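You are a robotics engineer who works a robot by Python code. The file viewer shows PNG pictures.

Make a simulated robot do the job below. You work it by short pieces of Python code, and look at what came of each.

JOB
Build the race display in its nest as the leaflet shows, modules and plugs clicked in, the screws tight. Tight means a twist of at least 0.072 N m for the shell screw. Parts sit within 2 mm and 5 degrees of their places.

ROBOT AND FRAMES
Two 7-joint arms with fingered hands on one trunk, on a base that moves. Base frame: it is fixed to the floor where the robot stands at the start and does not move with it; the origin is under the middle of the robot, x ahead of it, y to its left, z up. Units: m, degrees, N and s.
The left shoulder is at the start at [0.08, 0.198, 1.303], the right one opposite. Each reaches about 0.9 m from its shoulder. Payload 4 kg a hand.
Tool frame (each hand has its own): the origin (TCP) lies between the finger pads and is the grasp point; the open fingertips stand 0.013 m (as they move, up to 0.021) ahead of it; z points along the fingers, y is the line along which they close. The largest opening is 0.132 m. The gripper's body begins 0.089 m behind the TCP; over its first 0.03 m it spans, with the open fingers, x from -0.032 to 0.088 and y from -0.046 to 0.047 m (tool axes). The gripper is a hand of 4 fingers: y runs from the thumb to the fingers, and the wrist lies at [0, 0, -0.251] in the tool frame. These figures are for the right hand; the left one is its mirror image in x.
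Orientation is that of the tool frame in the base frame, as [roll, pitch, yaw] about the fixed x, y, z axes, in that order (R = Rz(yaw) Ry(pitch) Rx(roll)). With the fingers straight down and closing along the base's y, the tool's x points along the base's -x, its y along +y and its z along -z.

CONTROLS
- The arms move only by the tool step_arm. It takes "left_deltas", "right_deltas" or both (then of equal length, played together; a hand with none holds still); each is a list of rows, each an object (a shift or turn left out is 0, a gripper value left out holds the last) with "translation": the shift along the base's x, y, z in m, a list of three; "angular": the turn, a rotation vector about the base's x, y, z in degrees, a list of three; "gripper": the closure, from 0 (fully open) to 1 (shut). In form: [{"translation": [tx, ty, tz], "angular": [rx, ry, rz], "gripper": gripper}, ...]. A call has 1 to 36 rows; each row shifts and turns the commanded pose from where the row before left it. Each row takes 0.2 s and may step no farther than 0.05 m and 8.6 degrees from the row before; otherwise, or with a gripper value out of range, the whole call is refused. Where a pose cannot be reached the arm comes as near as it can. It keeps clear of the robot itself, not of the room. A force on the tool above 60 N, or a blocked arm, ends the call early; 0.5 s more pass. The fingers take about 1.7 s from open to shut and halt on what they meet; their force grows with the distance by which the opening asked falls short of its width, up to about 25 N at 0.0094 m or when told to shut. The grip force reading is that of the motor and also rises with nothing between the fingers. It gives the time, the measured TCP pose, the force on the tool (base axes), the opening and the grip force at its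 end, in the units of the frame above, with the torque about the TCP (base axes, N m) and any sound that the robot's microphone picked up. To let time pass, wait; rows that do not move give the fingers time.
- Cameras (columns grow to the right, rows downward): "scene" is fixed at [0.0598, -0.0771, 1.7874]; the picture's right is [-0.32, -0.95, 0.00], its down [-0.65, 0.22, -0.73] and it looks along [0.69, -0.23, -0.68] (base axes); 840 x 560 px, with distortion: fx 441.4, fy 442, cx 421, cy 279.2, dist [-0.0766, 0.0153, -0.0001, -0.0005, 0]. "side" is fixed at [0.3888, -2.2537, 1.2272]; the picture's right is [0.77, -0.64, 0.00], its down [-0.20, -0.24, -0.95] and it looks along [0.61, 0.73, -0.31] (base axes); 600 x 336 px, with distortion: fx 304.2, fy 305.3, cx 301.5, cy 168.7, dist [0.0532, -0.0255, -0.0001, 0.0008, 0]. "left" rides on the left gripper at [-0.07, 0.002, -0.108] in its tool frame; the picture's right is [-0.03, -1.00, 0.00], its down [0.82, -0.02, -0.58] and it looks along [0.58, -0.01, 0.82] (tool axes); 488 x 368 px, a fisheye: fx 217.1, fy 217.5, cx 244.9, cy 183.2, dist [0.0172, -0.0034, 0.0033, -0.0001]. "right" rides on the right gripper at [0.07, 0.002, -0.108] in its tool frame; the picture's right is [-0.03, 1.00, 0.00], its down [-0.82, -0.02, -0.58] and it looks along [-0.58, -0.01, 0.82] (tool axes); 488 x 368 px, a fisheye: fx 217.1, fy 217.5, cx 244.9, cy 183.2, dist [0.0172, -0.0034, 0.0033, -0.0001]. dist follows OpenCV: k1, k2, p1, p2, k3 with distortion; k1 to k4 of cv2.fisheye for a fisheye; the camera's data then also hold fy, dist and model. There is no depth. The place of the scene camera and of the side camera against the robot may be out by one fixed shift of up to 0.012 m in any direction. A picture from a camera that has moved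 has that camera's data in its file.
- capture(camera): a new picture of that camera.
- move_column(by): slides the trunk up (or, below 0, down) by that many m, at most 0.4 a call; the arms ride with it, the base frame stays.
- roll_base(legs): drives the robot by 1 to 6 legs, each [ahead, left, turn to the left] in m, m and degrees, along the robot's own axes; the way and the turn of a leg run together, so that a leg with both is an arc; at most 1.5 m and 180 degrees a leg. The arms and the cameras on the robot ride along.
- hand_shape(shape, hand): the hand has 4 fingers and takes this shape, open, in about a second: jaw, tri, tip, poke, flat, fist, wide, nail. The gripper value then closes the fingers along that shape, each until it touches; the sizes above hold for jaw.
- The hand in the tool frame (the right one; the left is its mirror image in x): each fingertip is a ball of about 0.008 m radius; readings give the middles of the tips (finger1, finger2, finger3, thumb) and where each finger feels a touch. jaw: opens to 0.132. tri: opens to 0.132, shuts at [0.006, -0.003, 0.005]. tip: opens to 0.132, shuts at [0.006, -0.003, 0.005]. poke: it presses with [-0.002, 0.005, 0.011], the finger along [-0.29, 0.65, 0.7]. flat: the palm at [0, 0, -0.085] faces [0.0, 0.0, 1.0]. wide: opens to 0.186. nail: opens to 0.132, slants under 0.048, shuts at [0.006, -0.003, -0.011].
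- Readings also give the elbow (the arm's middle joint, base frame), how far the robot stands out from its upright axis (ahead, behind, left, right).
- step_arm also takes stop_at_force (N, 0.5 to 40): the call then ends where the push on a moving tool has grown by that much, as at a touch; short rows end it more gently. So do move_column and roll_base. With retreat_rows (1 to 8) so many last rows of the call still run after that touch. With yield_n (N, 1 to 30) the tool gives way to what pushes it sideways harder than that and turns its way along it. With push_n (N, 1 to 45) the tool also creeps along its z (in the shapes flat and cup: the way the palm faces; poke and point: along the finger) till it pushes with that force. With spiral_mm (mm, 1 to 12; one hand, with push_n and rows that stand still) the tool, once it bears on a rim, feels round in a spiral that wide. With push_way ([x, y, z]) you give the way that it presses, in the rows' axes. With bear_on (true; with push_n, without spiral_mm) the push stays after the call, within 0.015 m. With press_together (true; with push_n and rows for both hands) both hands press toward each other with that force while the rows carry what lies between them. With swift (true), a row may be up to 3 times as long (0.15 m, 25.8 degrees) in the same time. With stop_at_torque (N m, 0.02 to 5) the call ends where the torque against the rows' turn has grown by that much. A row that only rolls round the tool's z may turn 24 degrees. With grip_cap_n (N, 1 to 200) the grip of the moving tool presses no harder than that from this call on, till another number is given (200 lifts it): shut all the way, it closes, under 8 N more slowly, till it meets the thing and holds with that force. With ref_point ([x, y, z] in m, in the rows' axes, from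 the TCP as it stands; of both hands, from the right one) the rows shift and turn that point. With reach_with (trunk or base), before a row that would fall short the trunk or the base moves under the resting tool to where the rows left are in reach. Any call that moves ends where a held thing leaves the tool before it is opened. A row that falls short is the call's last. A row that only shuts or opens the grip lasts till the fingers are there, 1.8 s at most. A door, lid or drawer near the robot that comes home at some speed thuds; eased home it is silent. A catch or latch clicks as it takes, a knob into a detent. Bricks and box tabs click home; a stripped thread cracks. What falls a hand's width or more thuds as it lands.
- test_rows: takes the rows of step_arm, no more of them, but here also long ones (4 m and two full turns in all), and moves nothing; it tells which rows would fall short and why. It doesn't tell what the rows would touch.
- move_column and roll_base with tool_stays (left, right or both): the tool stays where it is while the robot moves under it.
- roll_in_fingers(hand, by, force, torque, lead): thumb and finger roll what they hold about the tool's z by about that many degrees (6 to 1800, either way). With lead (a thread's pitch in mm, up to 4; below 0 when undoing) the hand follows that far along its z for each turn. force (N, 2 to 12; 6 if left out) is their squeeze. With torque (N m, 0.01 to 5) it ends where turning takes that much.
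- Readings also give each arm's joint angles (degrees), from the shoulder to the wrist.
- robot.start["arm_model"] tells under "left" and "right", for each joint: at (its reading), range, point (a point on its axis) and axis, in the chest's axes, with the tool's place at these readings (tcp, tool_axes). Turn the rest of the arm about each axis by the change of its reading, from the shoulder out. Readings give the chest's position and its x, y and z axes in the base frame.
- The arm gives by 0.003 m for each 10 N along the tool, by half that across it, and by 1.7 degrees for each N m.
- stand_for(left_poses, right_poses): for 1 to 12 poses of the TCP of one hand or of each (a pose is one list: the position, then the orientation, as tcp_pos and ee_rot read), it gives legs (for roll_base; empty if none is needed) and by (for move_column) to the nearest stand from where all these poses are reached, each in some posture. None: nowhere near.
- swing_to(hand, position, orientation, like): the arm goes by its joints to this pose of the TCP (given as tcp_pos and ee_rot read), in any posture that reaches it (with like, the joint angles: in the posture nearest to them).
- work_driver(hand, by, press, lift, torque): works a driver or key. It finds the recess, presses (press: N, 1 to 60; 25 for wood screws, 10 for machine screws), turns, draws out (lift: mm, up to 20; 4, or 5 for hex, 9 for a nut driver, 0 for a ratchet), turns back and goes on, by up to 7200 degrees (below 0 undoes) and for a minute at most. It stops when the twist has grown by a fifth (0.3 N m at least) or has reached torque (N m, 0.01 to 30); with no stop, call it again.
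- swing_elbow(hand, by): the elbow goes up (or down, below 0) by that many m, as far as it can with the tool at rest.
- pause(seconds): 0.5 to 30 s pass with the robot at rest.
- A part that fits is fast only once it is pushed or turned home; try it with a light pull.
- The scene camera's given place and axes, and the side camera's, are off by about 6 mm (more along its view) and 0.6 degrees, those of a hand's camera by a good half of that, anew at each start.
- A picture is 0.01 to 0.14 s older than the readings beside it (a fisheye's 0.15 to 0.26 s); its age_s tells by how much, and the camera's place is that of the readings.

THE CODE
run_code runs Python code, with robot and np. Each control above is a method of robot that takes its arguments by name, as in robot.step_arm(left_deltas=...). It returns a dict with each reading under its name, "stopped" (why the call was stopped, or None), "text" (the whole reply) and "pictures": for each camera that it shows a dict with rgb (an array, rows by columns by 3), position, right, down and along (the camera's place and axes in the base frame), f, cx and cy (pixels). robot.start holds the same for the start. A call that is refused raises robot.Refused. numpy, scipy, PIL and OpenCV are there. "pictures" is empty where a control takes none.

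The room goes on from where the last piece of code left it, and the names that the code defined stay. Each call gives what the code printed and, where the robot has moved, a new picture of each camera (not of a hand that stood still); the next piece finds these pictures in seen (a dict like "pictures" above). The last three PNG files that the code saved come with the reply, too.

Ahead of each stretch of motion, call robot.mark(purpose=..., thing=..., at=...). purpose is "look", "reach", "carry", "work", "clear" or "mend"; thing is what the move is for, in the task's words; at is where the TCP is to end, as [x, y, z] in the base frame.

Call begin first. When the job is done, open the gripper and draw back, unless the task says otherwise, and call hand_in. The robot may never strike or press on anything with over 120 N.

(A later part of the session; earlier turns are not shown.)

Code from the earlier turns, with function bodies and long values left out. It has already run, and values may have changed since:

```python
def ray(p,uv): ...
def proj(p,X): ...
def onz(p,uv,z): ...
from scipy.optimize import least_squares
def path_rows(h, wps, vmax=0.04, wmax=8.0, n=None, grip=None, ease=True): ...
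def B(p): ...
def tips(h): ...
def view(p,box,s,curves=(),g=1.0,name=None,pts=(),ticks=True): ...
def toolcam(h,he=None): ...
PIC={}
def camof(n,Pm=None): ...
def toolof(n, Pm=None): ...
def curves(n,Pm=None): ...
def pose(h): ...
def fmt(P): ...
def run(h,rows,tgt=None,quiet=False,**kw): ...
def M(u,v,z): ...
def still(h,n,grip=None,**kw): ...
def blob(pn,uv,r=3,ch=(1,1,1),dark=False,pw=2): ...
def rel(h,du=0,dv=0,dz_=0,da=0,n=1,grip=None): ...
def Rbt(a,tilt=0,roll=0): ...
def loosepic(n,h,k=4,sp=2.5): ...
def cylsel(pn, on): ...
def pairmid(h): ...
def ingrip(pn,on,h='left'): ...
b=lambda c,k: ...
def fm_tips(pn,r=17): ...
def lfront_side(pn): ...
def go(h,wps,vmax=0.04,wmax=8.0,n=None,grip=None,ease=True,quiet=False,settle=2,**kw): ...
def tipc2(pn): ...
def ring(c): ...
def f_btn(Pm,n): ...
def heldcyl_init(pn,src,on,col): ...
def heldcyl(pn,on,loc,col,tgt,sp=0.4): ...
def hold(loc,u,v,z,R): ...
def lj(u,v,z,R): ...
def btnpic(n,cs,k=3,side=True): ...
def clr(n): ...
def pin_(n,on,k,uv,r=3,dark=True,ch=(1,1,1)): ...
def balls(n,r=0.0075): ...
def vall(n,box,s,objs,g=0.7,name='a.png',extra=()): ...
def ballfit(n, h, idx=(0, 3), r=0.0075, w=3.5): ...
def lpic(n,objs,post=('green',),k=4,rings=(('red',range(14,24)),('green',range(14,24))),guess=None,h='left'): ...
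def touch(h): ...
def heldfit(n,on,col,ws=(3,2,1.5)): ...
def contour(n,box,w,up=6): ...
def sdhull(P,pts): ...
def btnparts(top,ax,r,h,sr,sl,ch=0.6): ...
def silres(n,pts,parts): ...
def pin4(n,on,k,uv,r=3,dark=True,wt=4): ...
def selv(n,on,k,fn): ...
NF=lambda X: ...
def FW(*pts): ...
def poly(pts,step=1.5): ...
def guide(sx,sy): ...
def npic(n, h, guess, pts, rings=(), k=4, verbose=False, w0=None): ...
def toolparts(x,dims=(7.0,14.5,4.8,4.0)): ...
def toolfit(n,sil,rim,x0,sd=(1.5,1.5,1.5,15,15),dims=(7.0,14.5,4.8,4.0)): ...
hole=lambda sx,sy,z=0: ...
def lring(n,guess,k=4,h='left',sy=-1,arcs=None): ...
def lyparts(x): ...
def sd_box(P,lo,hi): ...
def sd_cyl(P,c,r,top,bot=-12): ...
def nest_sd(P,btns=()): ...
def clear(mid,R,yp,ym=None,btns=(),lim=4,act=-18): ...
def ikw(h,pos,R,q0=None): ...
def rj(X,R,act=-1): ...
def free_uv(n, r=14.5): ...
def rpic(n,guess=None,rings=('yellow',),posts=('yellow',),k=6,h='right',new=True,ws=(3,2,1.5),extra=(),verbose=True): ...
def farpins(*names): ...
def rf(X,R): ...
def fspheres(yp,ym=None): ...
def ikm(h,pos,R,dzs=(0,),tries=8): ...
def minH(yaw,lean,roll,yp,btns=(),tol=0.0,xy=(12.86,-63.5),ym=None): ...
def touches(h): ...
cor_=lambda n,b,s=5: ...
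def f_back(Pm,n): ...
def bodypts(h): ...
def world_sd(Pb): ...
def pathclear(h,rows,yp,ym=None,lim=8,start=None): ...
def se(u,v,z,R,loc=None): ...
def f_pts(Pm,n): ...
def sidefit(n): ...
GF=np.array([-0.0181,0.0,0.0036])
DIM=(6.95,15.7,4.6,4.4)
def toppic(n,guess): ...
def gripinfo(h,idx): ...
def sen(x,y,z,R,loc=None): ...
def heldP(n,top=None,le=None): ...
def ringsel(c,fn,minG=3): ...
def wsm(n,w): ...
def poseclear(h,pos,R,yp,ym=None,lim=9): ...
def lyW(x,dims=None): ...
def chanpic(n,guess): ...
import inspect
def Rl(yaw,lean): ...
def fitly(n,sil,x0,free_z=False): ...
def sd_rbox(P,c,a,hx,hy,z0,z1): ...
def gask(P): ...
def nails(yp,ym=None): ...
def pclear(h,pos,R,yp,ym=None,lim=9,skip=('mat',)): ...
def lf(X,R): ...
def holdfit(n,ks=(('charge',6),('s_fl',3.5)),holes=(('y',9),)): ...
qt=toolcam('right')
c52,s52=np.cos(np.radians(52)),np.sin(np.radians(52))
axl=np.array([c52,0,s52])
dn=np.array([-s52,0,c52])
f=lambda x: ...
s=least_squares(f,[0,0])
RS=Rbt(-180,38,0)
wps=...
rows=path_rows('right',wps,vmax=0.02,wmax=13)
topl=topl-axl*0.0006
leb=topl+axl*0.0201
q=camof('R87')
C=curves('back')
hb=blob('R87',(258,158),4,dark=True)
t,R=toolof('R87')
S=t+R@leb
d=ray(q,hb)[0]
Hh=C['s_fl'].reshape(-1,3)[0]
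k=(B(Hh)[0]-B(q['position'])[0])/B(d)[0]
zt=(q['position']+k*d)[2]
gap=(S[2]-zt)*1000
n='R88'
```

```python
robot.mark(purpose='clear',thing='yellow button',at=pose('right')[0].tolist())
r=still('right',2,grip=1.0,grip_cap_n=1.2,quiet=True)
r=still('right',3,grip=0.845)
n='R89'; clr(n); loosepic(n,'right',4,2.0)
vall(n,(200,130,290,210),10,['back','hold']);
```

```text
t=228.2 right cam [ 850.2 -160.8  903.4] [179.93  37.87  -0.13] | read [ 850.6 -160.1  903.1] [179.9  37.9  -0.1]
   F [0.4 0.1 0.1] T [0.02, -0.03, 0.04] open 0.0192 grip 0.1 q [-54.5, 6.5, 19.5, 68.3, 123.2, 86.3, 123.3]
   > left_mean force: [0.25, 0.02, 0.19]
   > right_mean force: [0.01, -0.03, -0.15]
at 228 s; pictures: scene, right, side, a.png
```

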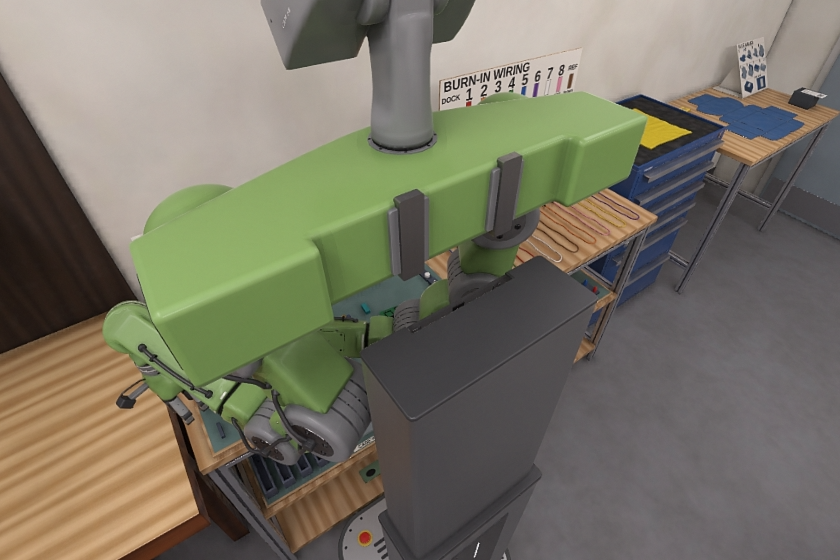

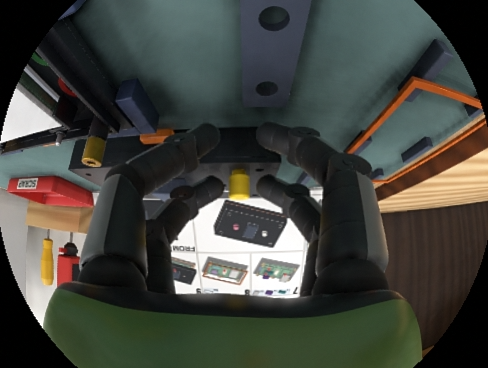

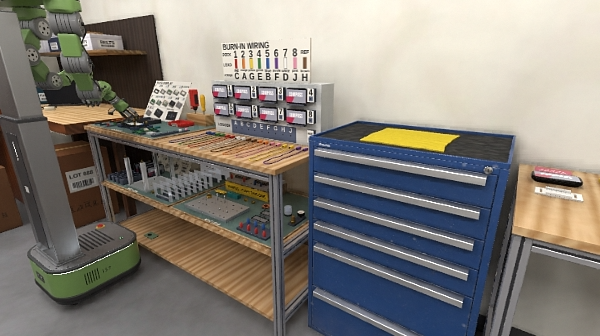

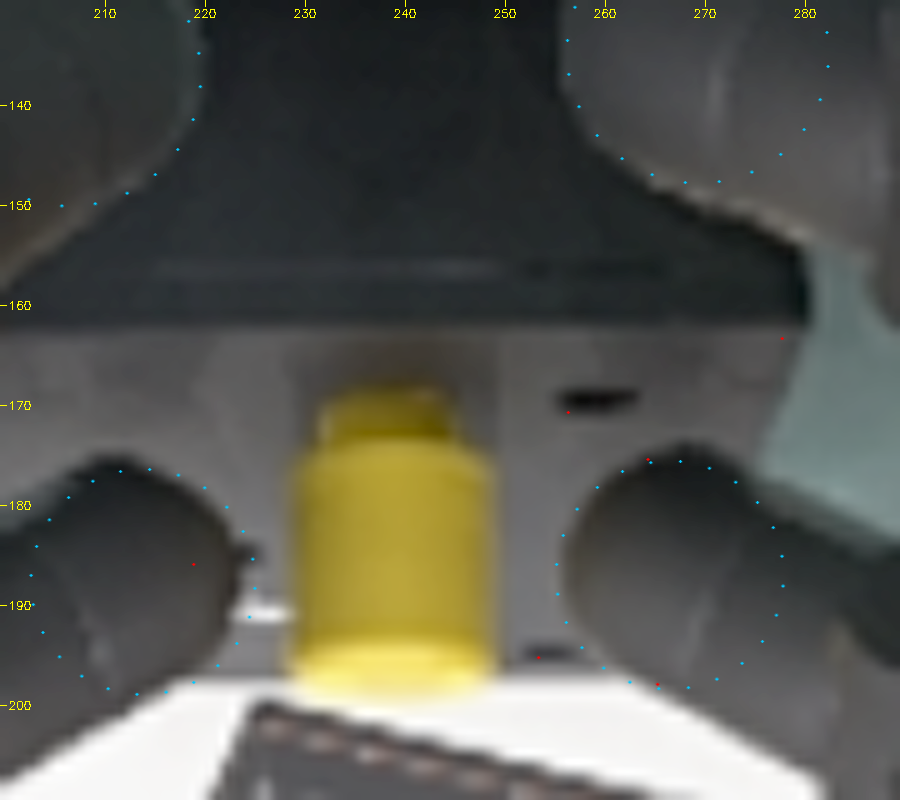

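```python
t,R=pose('right'); g0=B(t+R@GF)*1000; print(g0)
RT=Rbt(-180,-10)
tg=rf(M(g0[0]+2.8,g0[1]-0.2,g0[2]+8),RT)
robot.mark(purpose='reach',thing='yellow button',at=tg[0].tolist())
r=go('right',[rf(M(g0[0]+0.5,g0[1],g0[2]+7),Rbt(-180,25)),tg],vmax=0.02,wmax=8,grip_cap_n=200)
toppic('R90',pose('right')[0])
n='R90'; t,R=toolof(n); print('GF',np.round(B(t+R@GF)*1000,1))
vall(n,(190,130,300,240),8,['back']);
```

```text
[ 866.6852 -160.7968  911.6844]
t=230.5 right cam [ 852.2 -160.   927.6] [-179.75  -10.25    0.14] | read [ 853.7 -158.5  926.3] [-179.6  -10.1    0.1] | aim [ 852.3 -161.   926.4] [180. -10.  -0.]
   F [-0.4 -0.4 -0.2] T [-0.04, 0.01, -0.03] open 0.0192 grip 0.0 q [-38.1, 41.6, 13.0, 33.0, 146.6, 117.6, 88.6]
   > left_mean force: [-0.03, 0.23, 0.13]
   > right_mean force: [0.0, -0.16, -0.17]
pic.R90 0=0.24(0.37) 1=-1.88(0.45) 2=1.11(0.56) 3=-0.04(0.11) 4=0.00(0.11) 5=0.01(0.11)
med|r| 0.17 bad: []
R90 [ 851.9 -161.9  928.7] [-179.75  -10.27    0.19] far pair mid [ 90.9 144.7  39. ]
GF [ 869.1 -161.9  921.9]
at 230 s; pictures: scene, right, side, a.png
```

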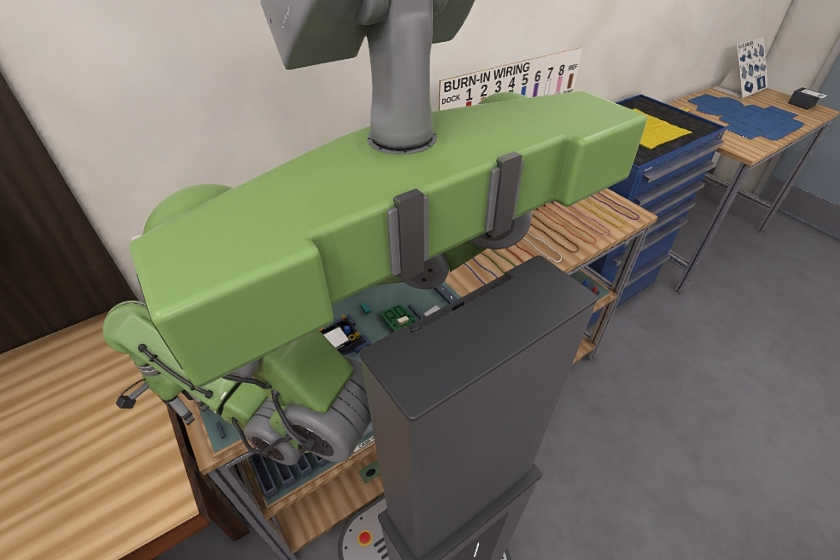

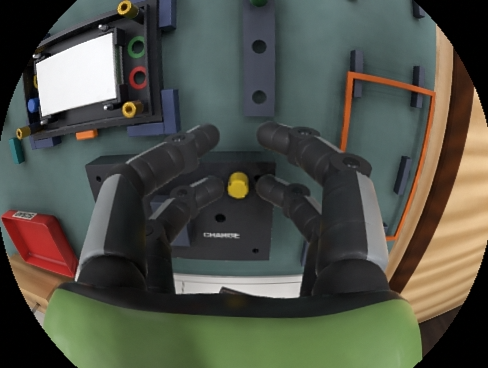

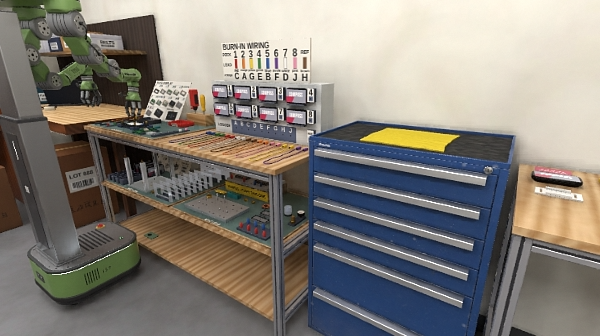

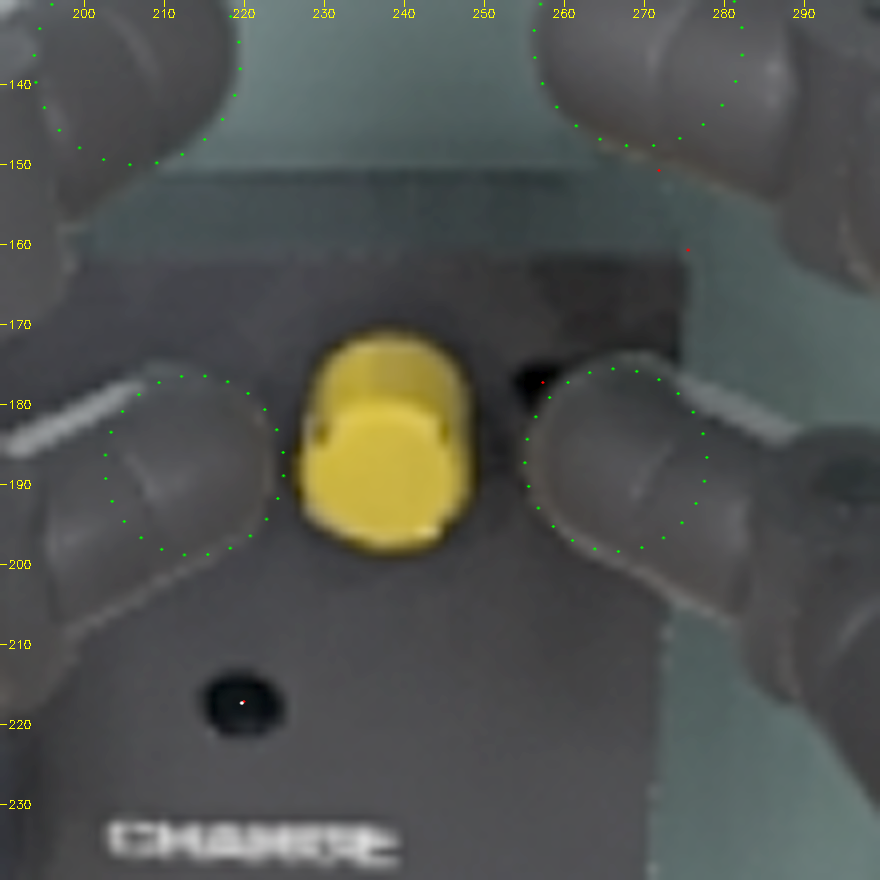

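```python
q=camof('R90'); sil=contour('R90',(224,166,252,202),[0.5,0.5,-1])
def upW(x): return btnparts(M(x[0],x[1],x[2]),np.array([0,0,-1.0]),*DIM,ch=0.8)
def fitup(n,sil,x0,z):
    s=least_squares(lambda x: silres(n,sil,upW([x[0],x[1],z])),x0,loss='soft_l1',f_scale=0.4); print('top',np.round(s.x,1),z,'rms',np.round(np.std(s.fun),2),'mean',np.round(np.mean(s.fun),2)); return s.x
bt=fitup('R90',sil,[871,-163],918.4)
print(np.round(B(onz(q,(237.7,188.7),0.9184))*1000,1))
for nn in ('R65','R66','R67','R68','R69'):
    if nn in PIC: t,R=toolof(nn); print(nn,fmt((t,R)),np.round(B(t+R@GF)*1000,1))
r=go('right',[rf(M(bt[0],bt[1],917.8),RT)],vmax=0.003,wmax=3)
toppic('R91',pose('right')[0])
n='R91'; t,R=toolof(n); print('GF',np.round(B(t+R@GF)*1000,1))
sil=contour(n,(224,166,254,202),[0.5,0.5,-1]); bt=fitup(n,sil,bt,918.4)
vall(n,(190,130,300,240),8,['back']);
```

```text
top [ 872.2 -163.6] 918.4 rms 0.34 mean -0.13
[[ 871.5 -163.3  918.4]]
R65 [ 796.1 -386.2  910. ] [-73.91  -9.44   0.14] [ 791.3 -369.6  903.4]
R66 [ 794.1 -386.1  907.7] [-73.92  -9.4    0.2 ] [ 789.3 -369.5  901.2]
R67 [ 793.5 -386.6  904.9] [-73.84  -9.4    0.13] [ 788.7 -370.1  898.4]
R68 [ 794.4 -386.5  902. ] [-73.88  -9.46   0.31] [ 789.6 -370.   895.4]
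R69 [ 793.8 -386.7  902.4] [-73.93  -9.42   0.29] [ 789.1 -370.1  895.9]
t=231.8 right cam [ 856.4 -161.1  922.8] [179.8   -9.86  -0.27] | read [ 855.8 -161.4  923. ] [179.8  -9.8  -0.3] | aim [ 855.  -163.6  924.5] [180. -10.  -0.]
   F [-0.  -0.1 -0.1] T [0.0, 0.02, 0.01] open 0.0192 grip 0.1 q [-37.6, 41.8, 12.3, 33.1, 147.4, 116.2, 89.2]
   > left_mean force: [0.1, -0.14, 0.07]
   > right_mean force: [0.24, 0.24, -0.08]
pic.R91 0=0.58(0.36) 1=-2.11(0.45) 2=1.95(0.61) 3=-0.07(0.11) 4=0.01(0.11) 5=0.01(0.11)
med|r| 0.21 bad: [(('R91', 'back', 'charge'), -0.6)]
R91 [ 856.4 -163.4  924.7] [179.8   -9.88  -0.21] far pair mid [ 95.4 143.1  35.2]
GF [ 873.6 -163.5  918.1]
top [ 872.6 -163.5] 918.4 rms 0.24 mean 0.14
at 232 s; pictures: scene, right, side, a.png
```

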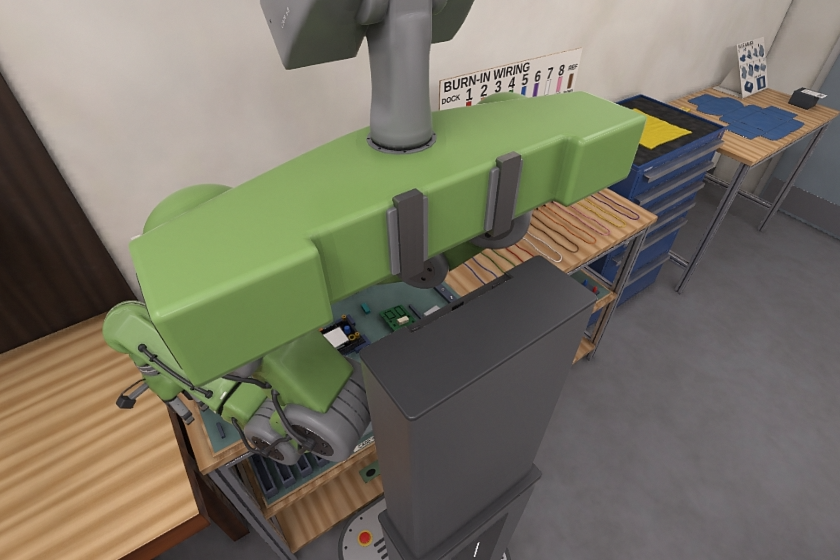

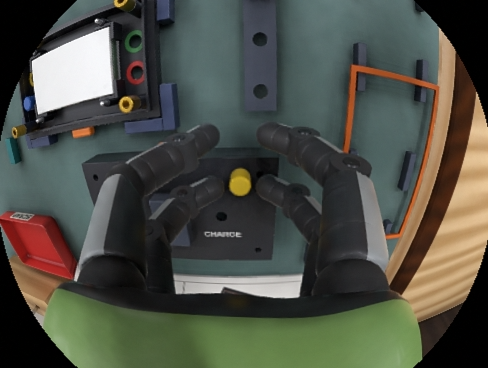

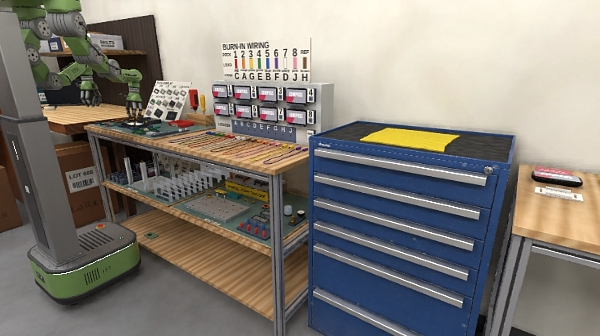

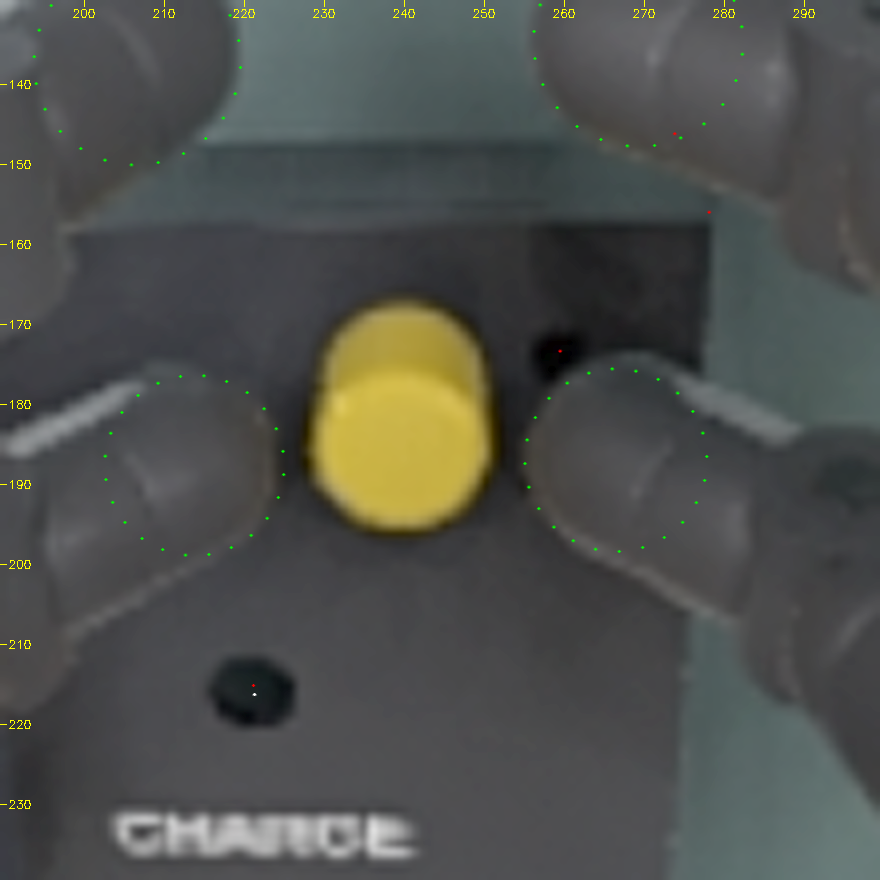

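```python
r=run('right',rel('right',-0.9,0,0)+rel('right',n=1)+rel('right',n=3,grip=1.0),grip_cap_n=3.0)
gripinfo('right',[0,1,2,3]); print(tips('right'))
toppic('R92',pose('right')[0])
n='R92'; t,R=toolof(n); print('GF',np.round(B(t+R@GF)*1000,1))
vall(n,(200,150,280,220),10,['back']);
```

```text
t=233.8 right cam [ 855.8 -163.7  923.3] [179.78  -9.89  -0.23] | read [ 854.7 -160.5  922.3] [179.8  -9.8  -0.3]
   F [ 0.4 -0.1  0.1] T [-0.01, -0.03, 0.02] open 0.0001 grip 2.9 q [-37.6, 41.5, 12.5, 33.3, 147.3, 116.4, 89.2]
   > left_mean force: [-0.21, -0.21, -0.12]
   > right_mean force: [0.34, 0.22, 0.28]
   > right_touch: [-, [-0.0167, 0.0064, 0.0061], [-0.0169, -0.0068, 0.0055], -]
  tip [-17.7  12.3   6.6] touch [-16.7   6.4   6.1] vec in bench [-0.9 -5.9  0.6]
  tip [-17.4 -13.1   5.4] touch [-16.9  -6.8   5.5] vec in bench [-0.5  6.3  0. ]
[[ 0.0181  0.0084  0.0045]
 [-0.0177  0.0123  0.0066]
 [-0.0174 -0.0131  0.0054]
 [ 0.018  -0.0044  0.0048]]
pic.R92 0=0.22(0.36) 1=-0.19(0.43) 2=1.22(0.54) 3=-0.03(0.11) 4=0.02(0.11) 5=0.02(0.10)
med|r| 0.22 bad: []
R92 [ 855.9 -164.   924.5] [179.79  -9.92  -0.2 ] far pair mid [ 94.9 142.5  34.9]
GF [ 873.1 -164.1  917.8]
at 234 s; pictures: scene, right, side, a.png
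```

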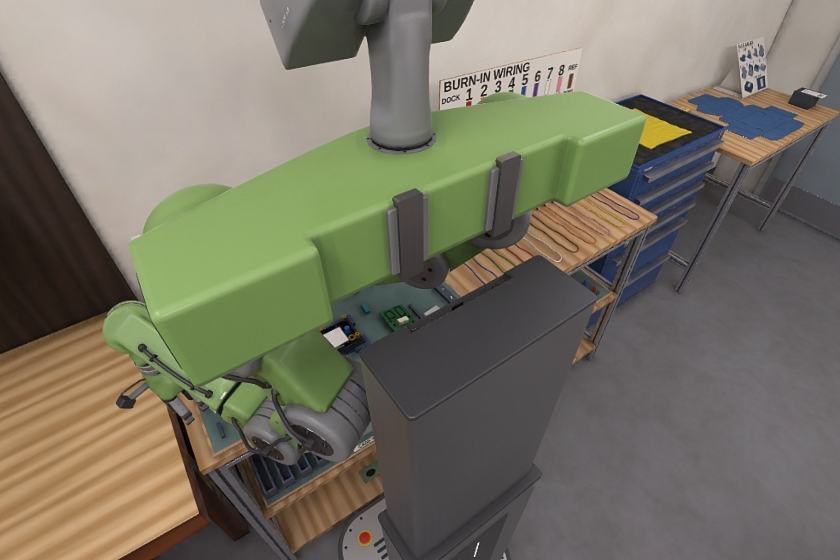

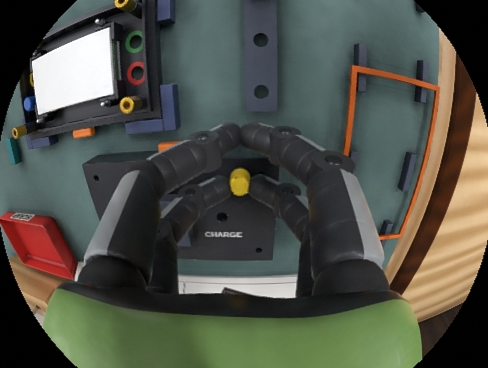

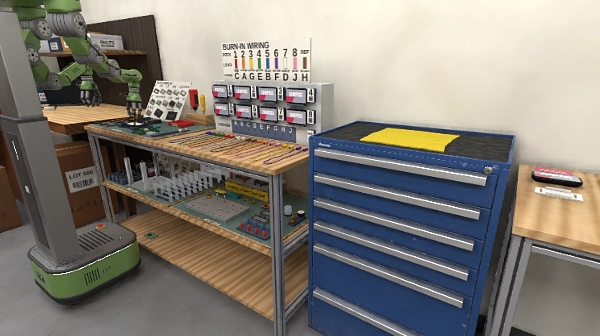

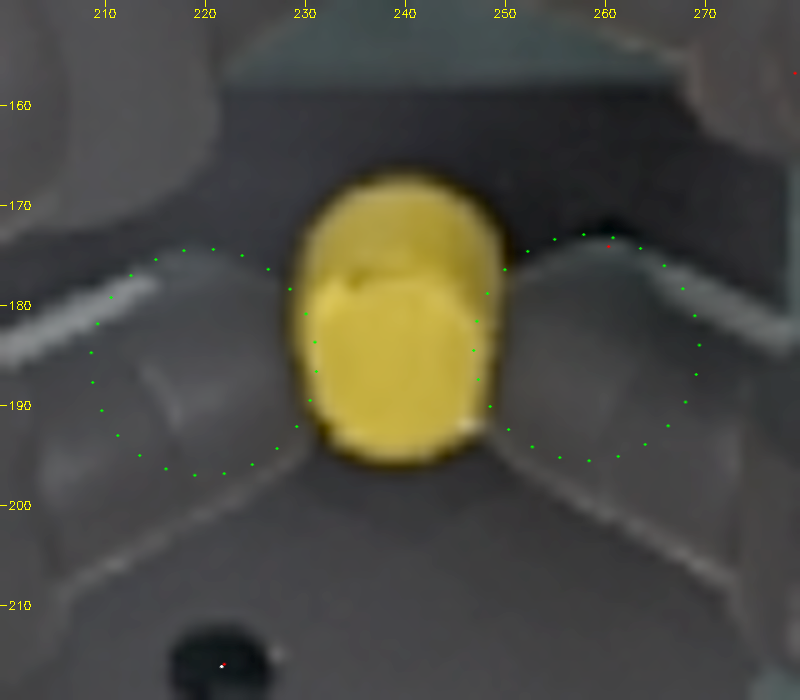

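```python
t,R=toolof('R92'); q=camof('R92')
tw=onz(q,(239.3,186.2),0.9184)[0]; topl=R.T@(tw-t); leb=R.T@(tw-[0,0,0.0201]-t); print(np.round(topl*1000,1),np.round(leb*1000,1))
RYP=Rbt(-115,-10)
for H in (23,21,19.5,18): print(H,clear((-12.86,-63.5,H),RYP,12.7,7,btns=[(12.86,-63.5)],lim=5), clear((-12.86,-63.5,H),RYP,16,16,btns=[(12.86,-63.5)],lim=5))
wps=[se(871,-166,912,RT),se(850,-205,925,Rbt(-170,-10)),se(780,-335,922,Rbt(-122,-10)),sen(-12.86,-63.5,30,RYP),sen(-12.86,-63.5,20,RYP)]
rows=path_rows('right',wps,vmax=0.03,wmax=8.4)
print(len(rows),pathclear('right',rows,12.7,7,lim=16)); ikm('right',*wps[-1])
print(robot.test_rows(right_deltas=rows[:36])['text'])
```

```text
[-16.5  -0.1   3.3] [-20.   -0.2  23.1]
23 {'post': 3.0, 'guide': 3.6, 'btn0': 3.7} {'post': 2.5, 'pin': 4.9, 'guide': 3.0, 'lip': 4.7, 'btn0': 2.3}
21 {'post': 3.0, 'pin': 4.8, 'guide': 1.9, 'stack': 4.6, 'lip': 3.6, 'btn0': 2.3} {'post': 2.5, 'pin': 3.8, 'guide': 1.2, 'stack': 3.6, 'lip': 2.9, 'btn0': 0.8}
19.5 {'post': 3.0, 'pin': 3.9, 'guide': 0.7, 'stack': 3.6, 'lip': 2.4, 'btn0': 1.3} {'post': 2.5, 'pin': 3.0, 'guide': -0.1, 'stack': 2.5, 'lip': 1.6, 'btn0': -0.3}
18 {'post': 3.0, 'pin': 3.2, 'guide': -0.3, 'stack': 2.8, 'lip': 1.3, 'btn0': 0.3} {'post': 2.5, 'pin': 2.4, 'guide': -1.3, 'stack': 1.6, 'lip': 0.4, 'btn0': -1.2}
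11 {'post': (5.7, 10, 0), 'pin': (15.8, 10, 0)}
   dz 0 [-27, -27, 70, 55, 124, 134, 1] err 0.0 margin 25.0 j 3
every row is in reach
right fingertips at the last pose, as now bent (base frame): [[0.82, -0.176, 0.924], [0.822, -0.14, 0.917], [0.846, -0.144, 0.917], [0.833, -0.178, 0.924]]
at 234 s; pictures: scene, side
```

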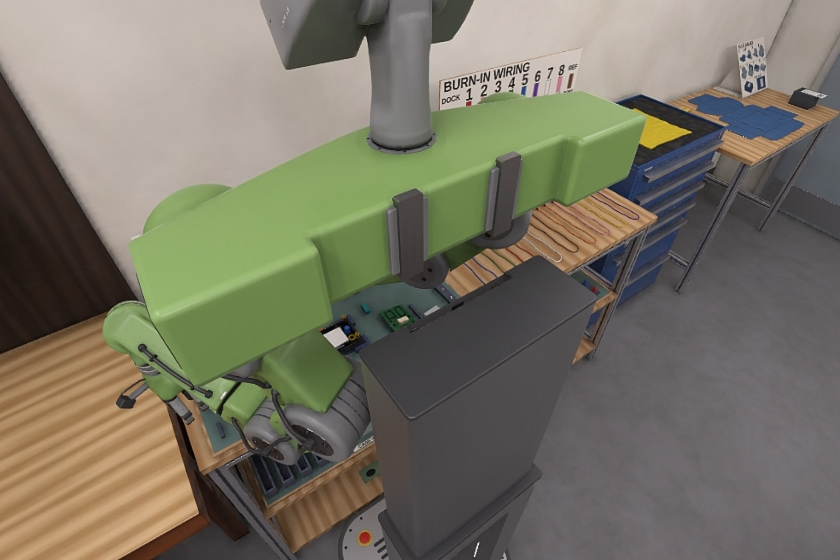

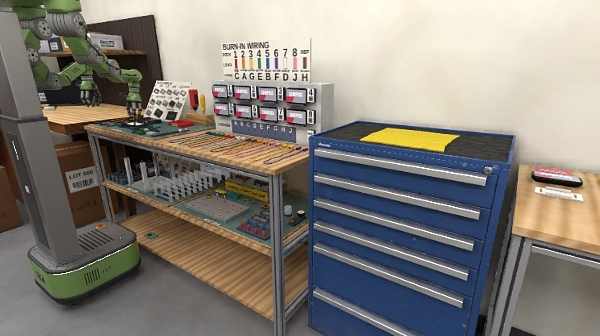

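```python
robot.mark(purpose='carry',thing='yellow button',at=sen(-12.86,-63.5,0,RYP)[0].tolist())
r=go('right',wps,vmax=0.026,wmax=8.4)
gripinfo('right',[0,1,2,3])
n='R93'; clr(n); loosepic(n,'right',4,2.0)
vall(n,(140,90,350,300),5,['front','ws'],extra=[heldP(n)]);
```

```text
t=236.6 right cam [ 753.7 -380.3  924.6] [-115.29   -9.83    0.12] | read [ 754.9 -379.4  924.4] [-115.3   -9.7    0.2] | aim [ 756.3 -383.3  927.8] [-115.  -10.    0.]
   F [-0.5  0.2  0.1] T [0.0, 0.02, 0.02] open 0.0001 grip 2.3 q [-27.7, -26.2, 66.1, 59.1, 123.0, 135.7, 0.8]
   > left_mean force: [0.14, 0.11, 0.02]
   > right_mean force: [-0.11, 0.18, -0.23]
   > right_touch: [-, [-0.0164, 0.0067, 0.0058], [-0.0166, -0.0068, 0.0063], -]
  tip [-17.7  12.3   6.6] touch [-16.4   6.7   5.8] vec in bench [ 4.6 -3.4  1. ]
  tip [-17.4 -13.1   5.4] touch [-16.6  -6.8   6.3] vec in bench [-6.1  1.8 -0.8]
at 237 s; pictures: scene, right, side, a.png
```

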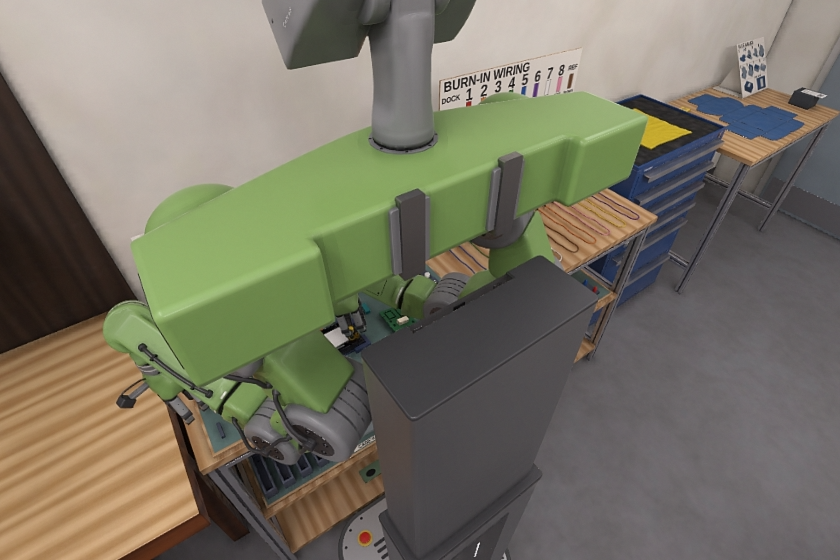

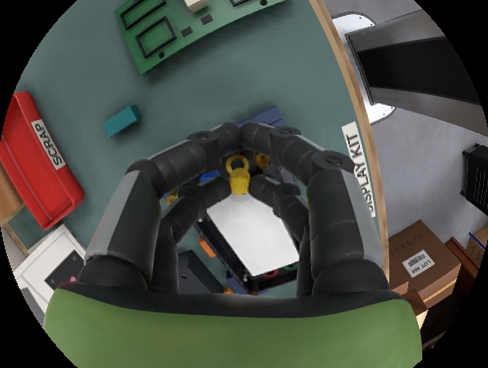

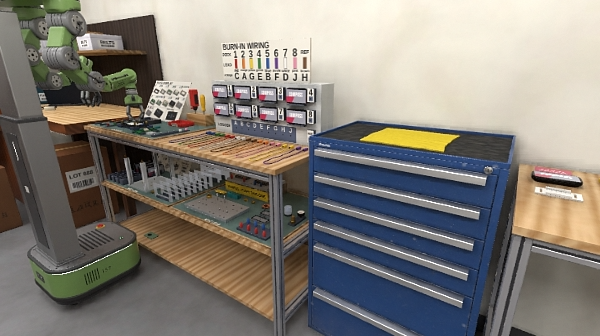

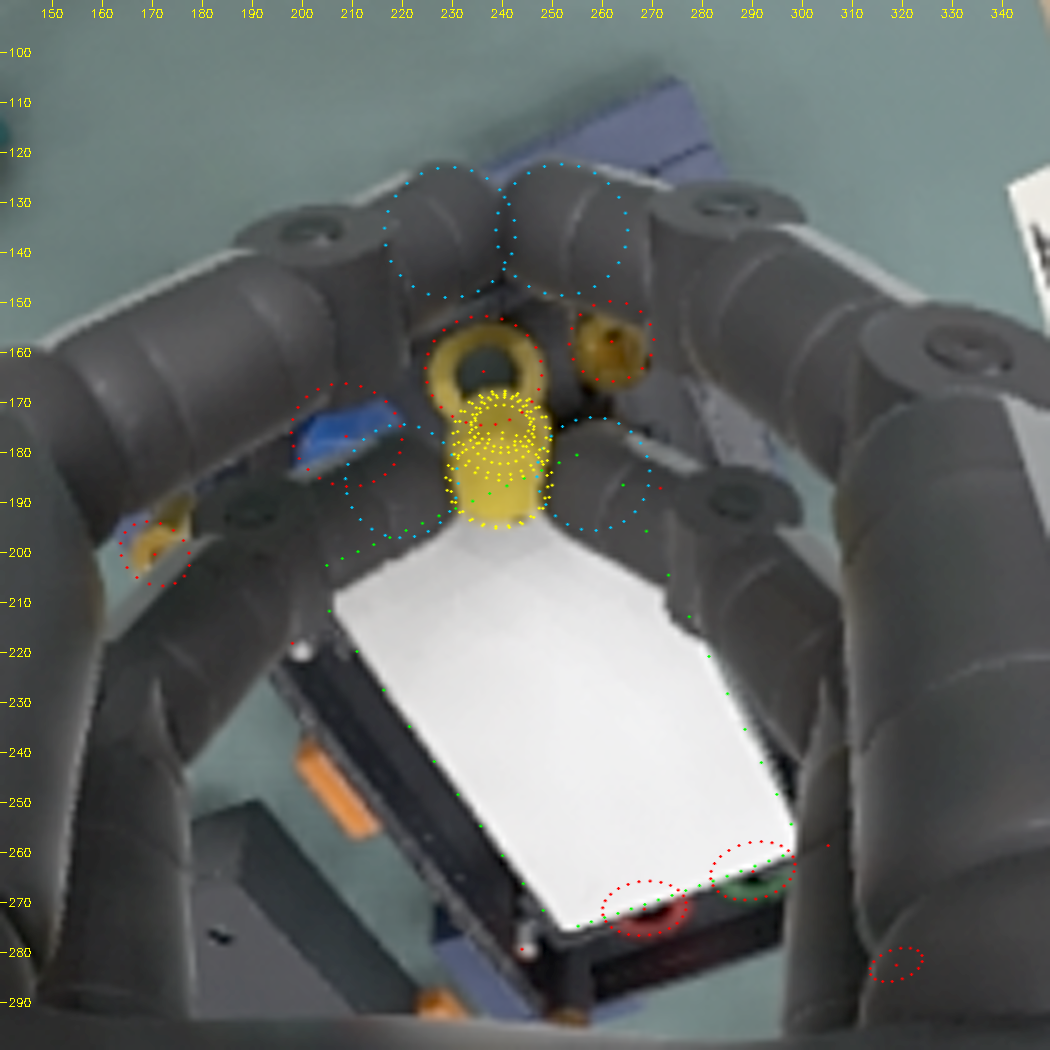

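```python
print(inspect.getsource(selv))
def ypic(n,guess=None,new=True):
    rpic(n,guess=guess,rings=(),posts=('yellow',),new=new,extra=[wsm,farpins('n_blue','n_red'),ringsel('yellow',lambda uv:uv[:,1]<YLIM[0])])
    t,R=toolof(n); print('stem end',NF(t+R@leb),'ball',NF(t+R@GF))
YLIM=[169]
ypic('R93',new=False)
vall('R93',(190,135,310,235),8,['front','ws'],extra=[heldP('R93')]);
```

```text
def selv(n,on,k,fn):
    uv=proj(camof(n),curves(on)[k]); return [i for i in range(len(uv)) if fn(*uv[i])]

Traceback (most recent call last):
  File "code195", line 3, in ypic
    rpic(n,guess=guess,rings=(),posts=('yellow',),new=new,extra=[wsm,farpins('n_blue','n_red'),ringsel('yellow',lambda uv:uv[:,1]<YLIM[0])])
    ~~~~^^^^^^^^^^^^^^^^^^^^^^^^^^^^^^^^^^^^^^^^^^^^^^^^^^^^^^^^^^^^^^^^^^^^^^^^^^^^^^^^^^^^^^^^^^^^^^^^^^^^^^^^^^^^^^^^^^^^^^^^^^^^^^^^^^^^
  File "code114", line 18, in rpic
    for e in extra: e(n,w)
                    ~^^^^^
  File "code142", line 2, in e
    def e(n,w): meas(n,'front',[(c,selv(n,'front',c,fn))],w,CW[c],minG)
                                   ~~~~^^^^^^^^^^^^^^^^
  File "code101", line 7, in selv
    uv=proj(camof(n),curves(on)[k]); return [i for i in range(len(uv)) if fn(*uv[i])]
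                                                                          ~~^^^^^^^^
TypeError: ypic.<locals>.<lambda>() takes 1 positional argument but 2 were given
at 237 s; pictures: none, as the robot has not moved
```

```python
def ypic(n,guess=None,new=True,posts=('yellow',)):
    rpic(n,guess=guess,rings=(),posts=posts,new=new,extra=[wsm,farpins('n_blue','n_red'),ringsel('yellow',lambda x,y:y<YLIM[0])])
    t,R=toolof(n); print('stem end',NF(t+R@leb),'ball',NF(t+R@GF))
ypic('R93',new=False)
vall('R93',(190,135,310,235),8,['front','ws'],extra=[heldP('R93')]);
```

```text
pic.R93 0=0.50(0.38) 1=-1.70(0.41) 2=0.80(0.58) 3=0.01(0.11) 4=0.01(0.12) 5=-0.07(0.10)
med|r| 0.17 bad: []
R93 [ 753.8 -382.   925.5] [-115.35   -9.82    0.11] far pair mid [-15.  -61.2  35.9]
stem end [-15.3 -62.3  17.8] ball [-14.8 -60.9  37.3]
at 237 s; pictures: a.png
```

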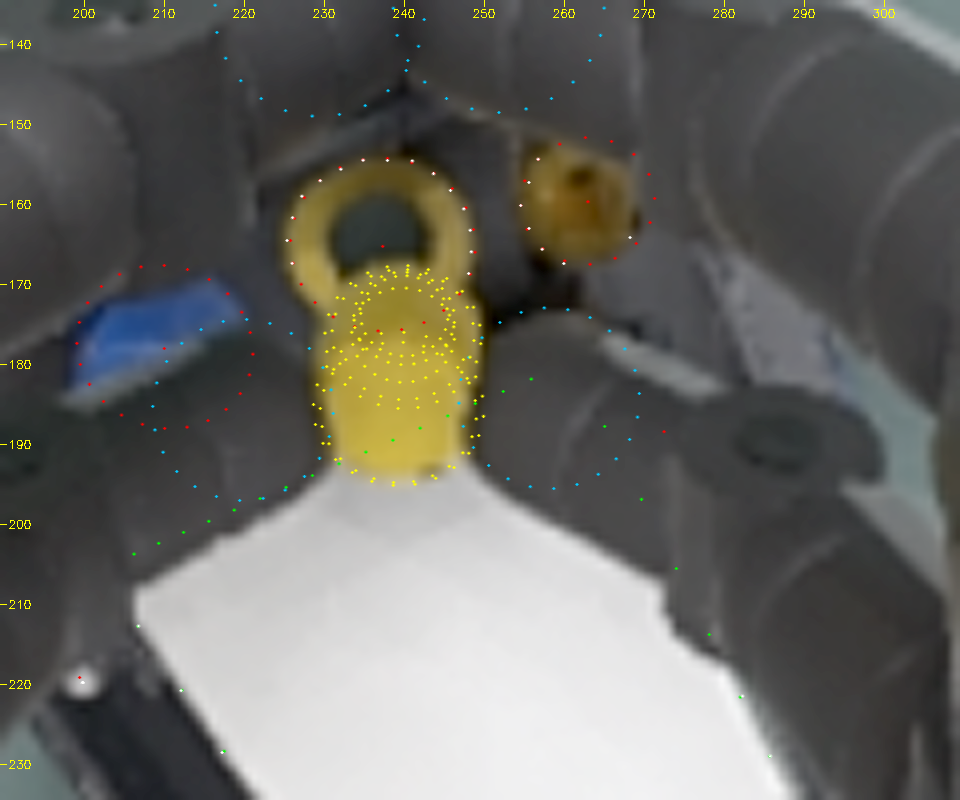

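```python
t,R=pose('right'); s0=NF(t+R@leb); print(s0)
tg=sen(s0[0]+1.4,s0[1]-0.7,5.5,RYP)
r=go('right',[tg],vmax=0.005,wmax=3,stop_at_force=2.5)
gripinfo('right',[0,1,2,3])
YLIM[0]=174
ypic('R94',guess=pose('right')[0]+(toolof('R93')[0]-PIC['R93']['tcp'])*0)
vall('R94',(190,135,310,235),8,['front','ws'],extra=[heldP('R94')]);
```

```text
[-15.3 -62.3  17.8]
t=238.3 right cam [ 755.1 -381.9  913.1] [-114.76   -9.89    0.01] | read [ 755.6 -382.6  912.1] [-114.7   -9.9    0. ] | aim [ 755.3 -382.7  913.3] [-115.  -10.    0.]
   F [-0.2 -0.4 -0.3] T [-0.01, 0.01, -0.01] open 0.0001 grip 2.5 q [-27.4, -24.8, 63.6, 58.9, 124.4, 133.4, 1.8]
   > left_mean force: [-0.25, 0.15, 0.02]
   > right_mean force: [-0.11, 0.0, -0.07]
   > right_touch: [-, [-0.0179, 0.0066, 0.006], [-0.017, -0.0069, 0.0055], -]
  tip [-17.7  12.3   6.6] touch [-17.9   6.6   6. ] vec in bench [ 5.3 -2.1  0.6]
  tip [-17.4 -13.1   5.4] touch [-17.   -6.9   5.5] vec in bench [-5.8  2.2 -0. ]
pic.R94 0=1.60(0.35) 1=-0.51(0.36) 2=-0.13(0.55) 3=-0.02(0.11) 4=-0.01(0.11) 5=-0.10(0.11)
med|r| 0.2 bad: []
R94 [ 756.5 -382.9  912.9] [-114.86   -9.9     0.02] far pair mid [-12.4 -62.   23.4]
stem end [-12.7 -63.1   5.2] ball [-12.2 -61.7  24.7]
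at 238 s; pictures: scene, right, side, a.png
```

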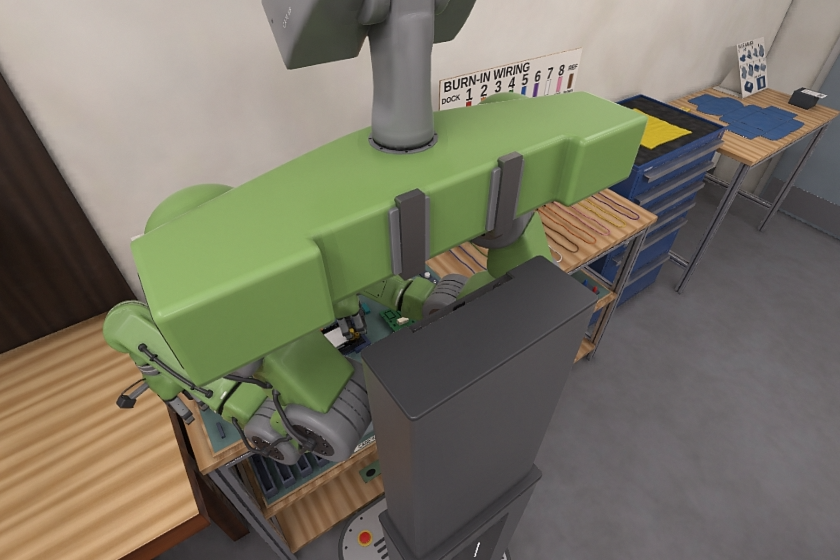

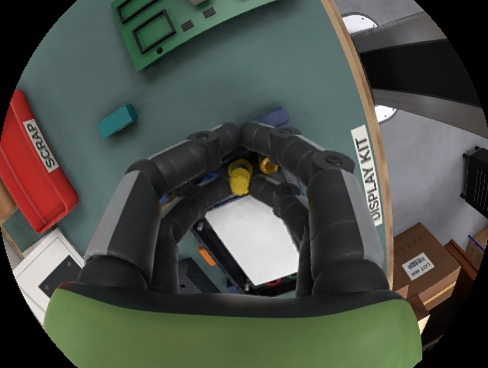

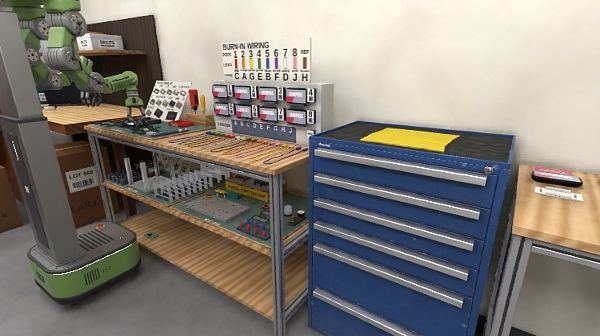

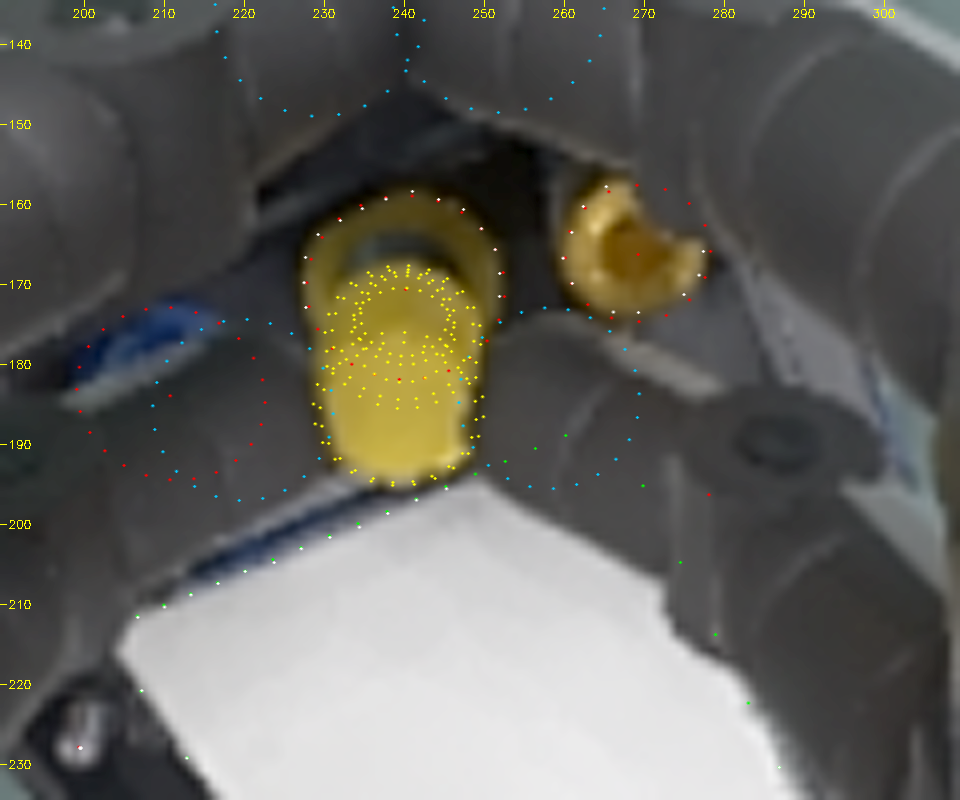

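```python
tg=sen(-12.86,-63.6,0.5,RYP); tg2=sen(-12.86,-63.6,-2.5,RYP)
rows=path_rows('right',[tg],vmax=0.002,ease=False)+rel('right',0,0,-3.0,n=3)+rel('right',n=2)
r=run('right',rows,stop_at_force=1.6)
gripinfo('right',[0,1,2,3])
YLIM[0]=176
ypic('R95',guess=pose('right')[0]+(toolof('R94')[0]-PIC['R94']['tcp'])*0.8)
vall('R95',(190,135,310,235),8,['front','ws'],extra=[heldP('R95')]);
```

```text
t=239.8 right cam [ 755.7 -383.   908.4] [-114.7    -9.96   -0.03] | read [ 753.8 -383.   907.1] [-114.7   -9.9    0. ]
   F [-0.1 -0.6  1.1] T [0.0, -0.02, 0.03] open 0.0001 grip 3.3 q [-27.4, -24.6, 62.6, 59.1, 125.1, 132.4, 2.5]
   > right_touch: [-, [-0.0181, 0.007, 0.0065], [-0.0177, -0.0066, 0.0064], -]
   > stopped in row 5 (right hand): the force on the tool changed by as much as was asked; the commanded pose now lies on the row's line, as far along as the tool got
  tip [-17.7  12.3   6.6] touch [-18.1   7.    6.5] vec in bench [ 5.  -1.8  0. ]
  tip [-17.4 -13.1   5.4] touch [-17.7  -6.6   6.4] vec in bench [-5.9  2.8 -1. ]
pic.R95 0=-0.27(0.36) 1=-0.81(0.35) 2=0.01(0.55) 3=-0.01(0.11) 4=-0.00(0.11) 5=-0.10(0.11)
med|r| 0.28 bad: []
R95 [ 755.3 -383.7  908.4] [-114.79   -9.97   -0.03] far pair mid [-13.6 -62.8  18.8]
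stem end [-13.9 -63.9   0.7] ball [-13.5 -62.5  20.2]
at 240 s; pictures: scene, right, side, a.png
```

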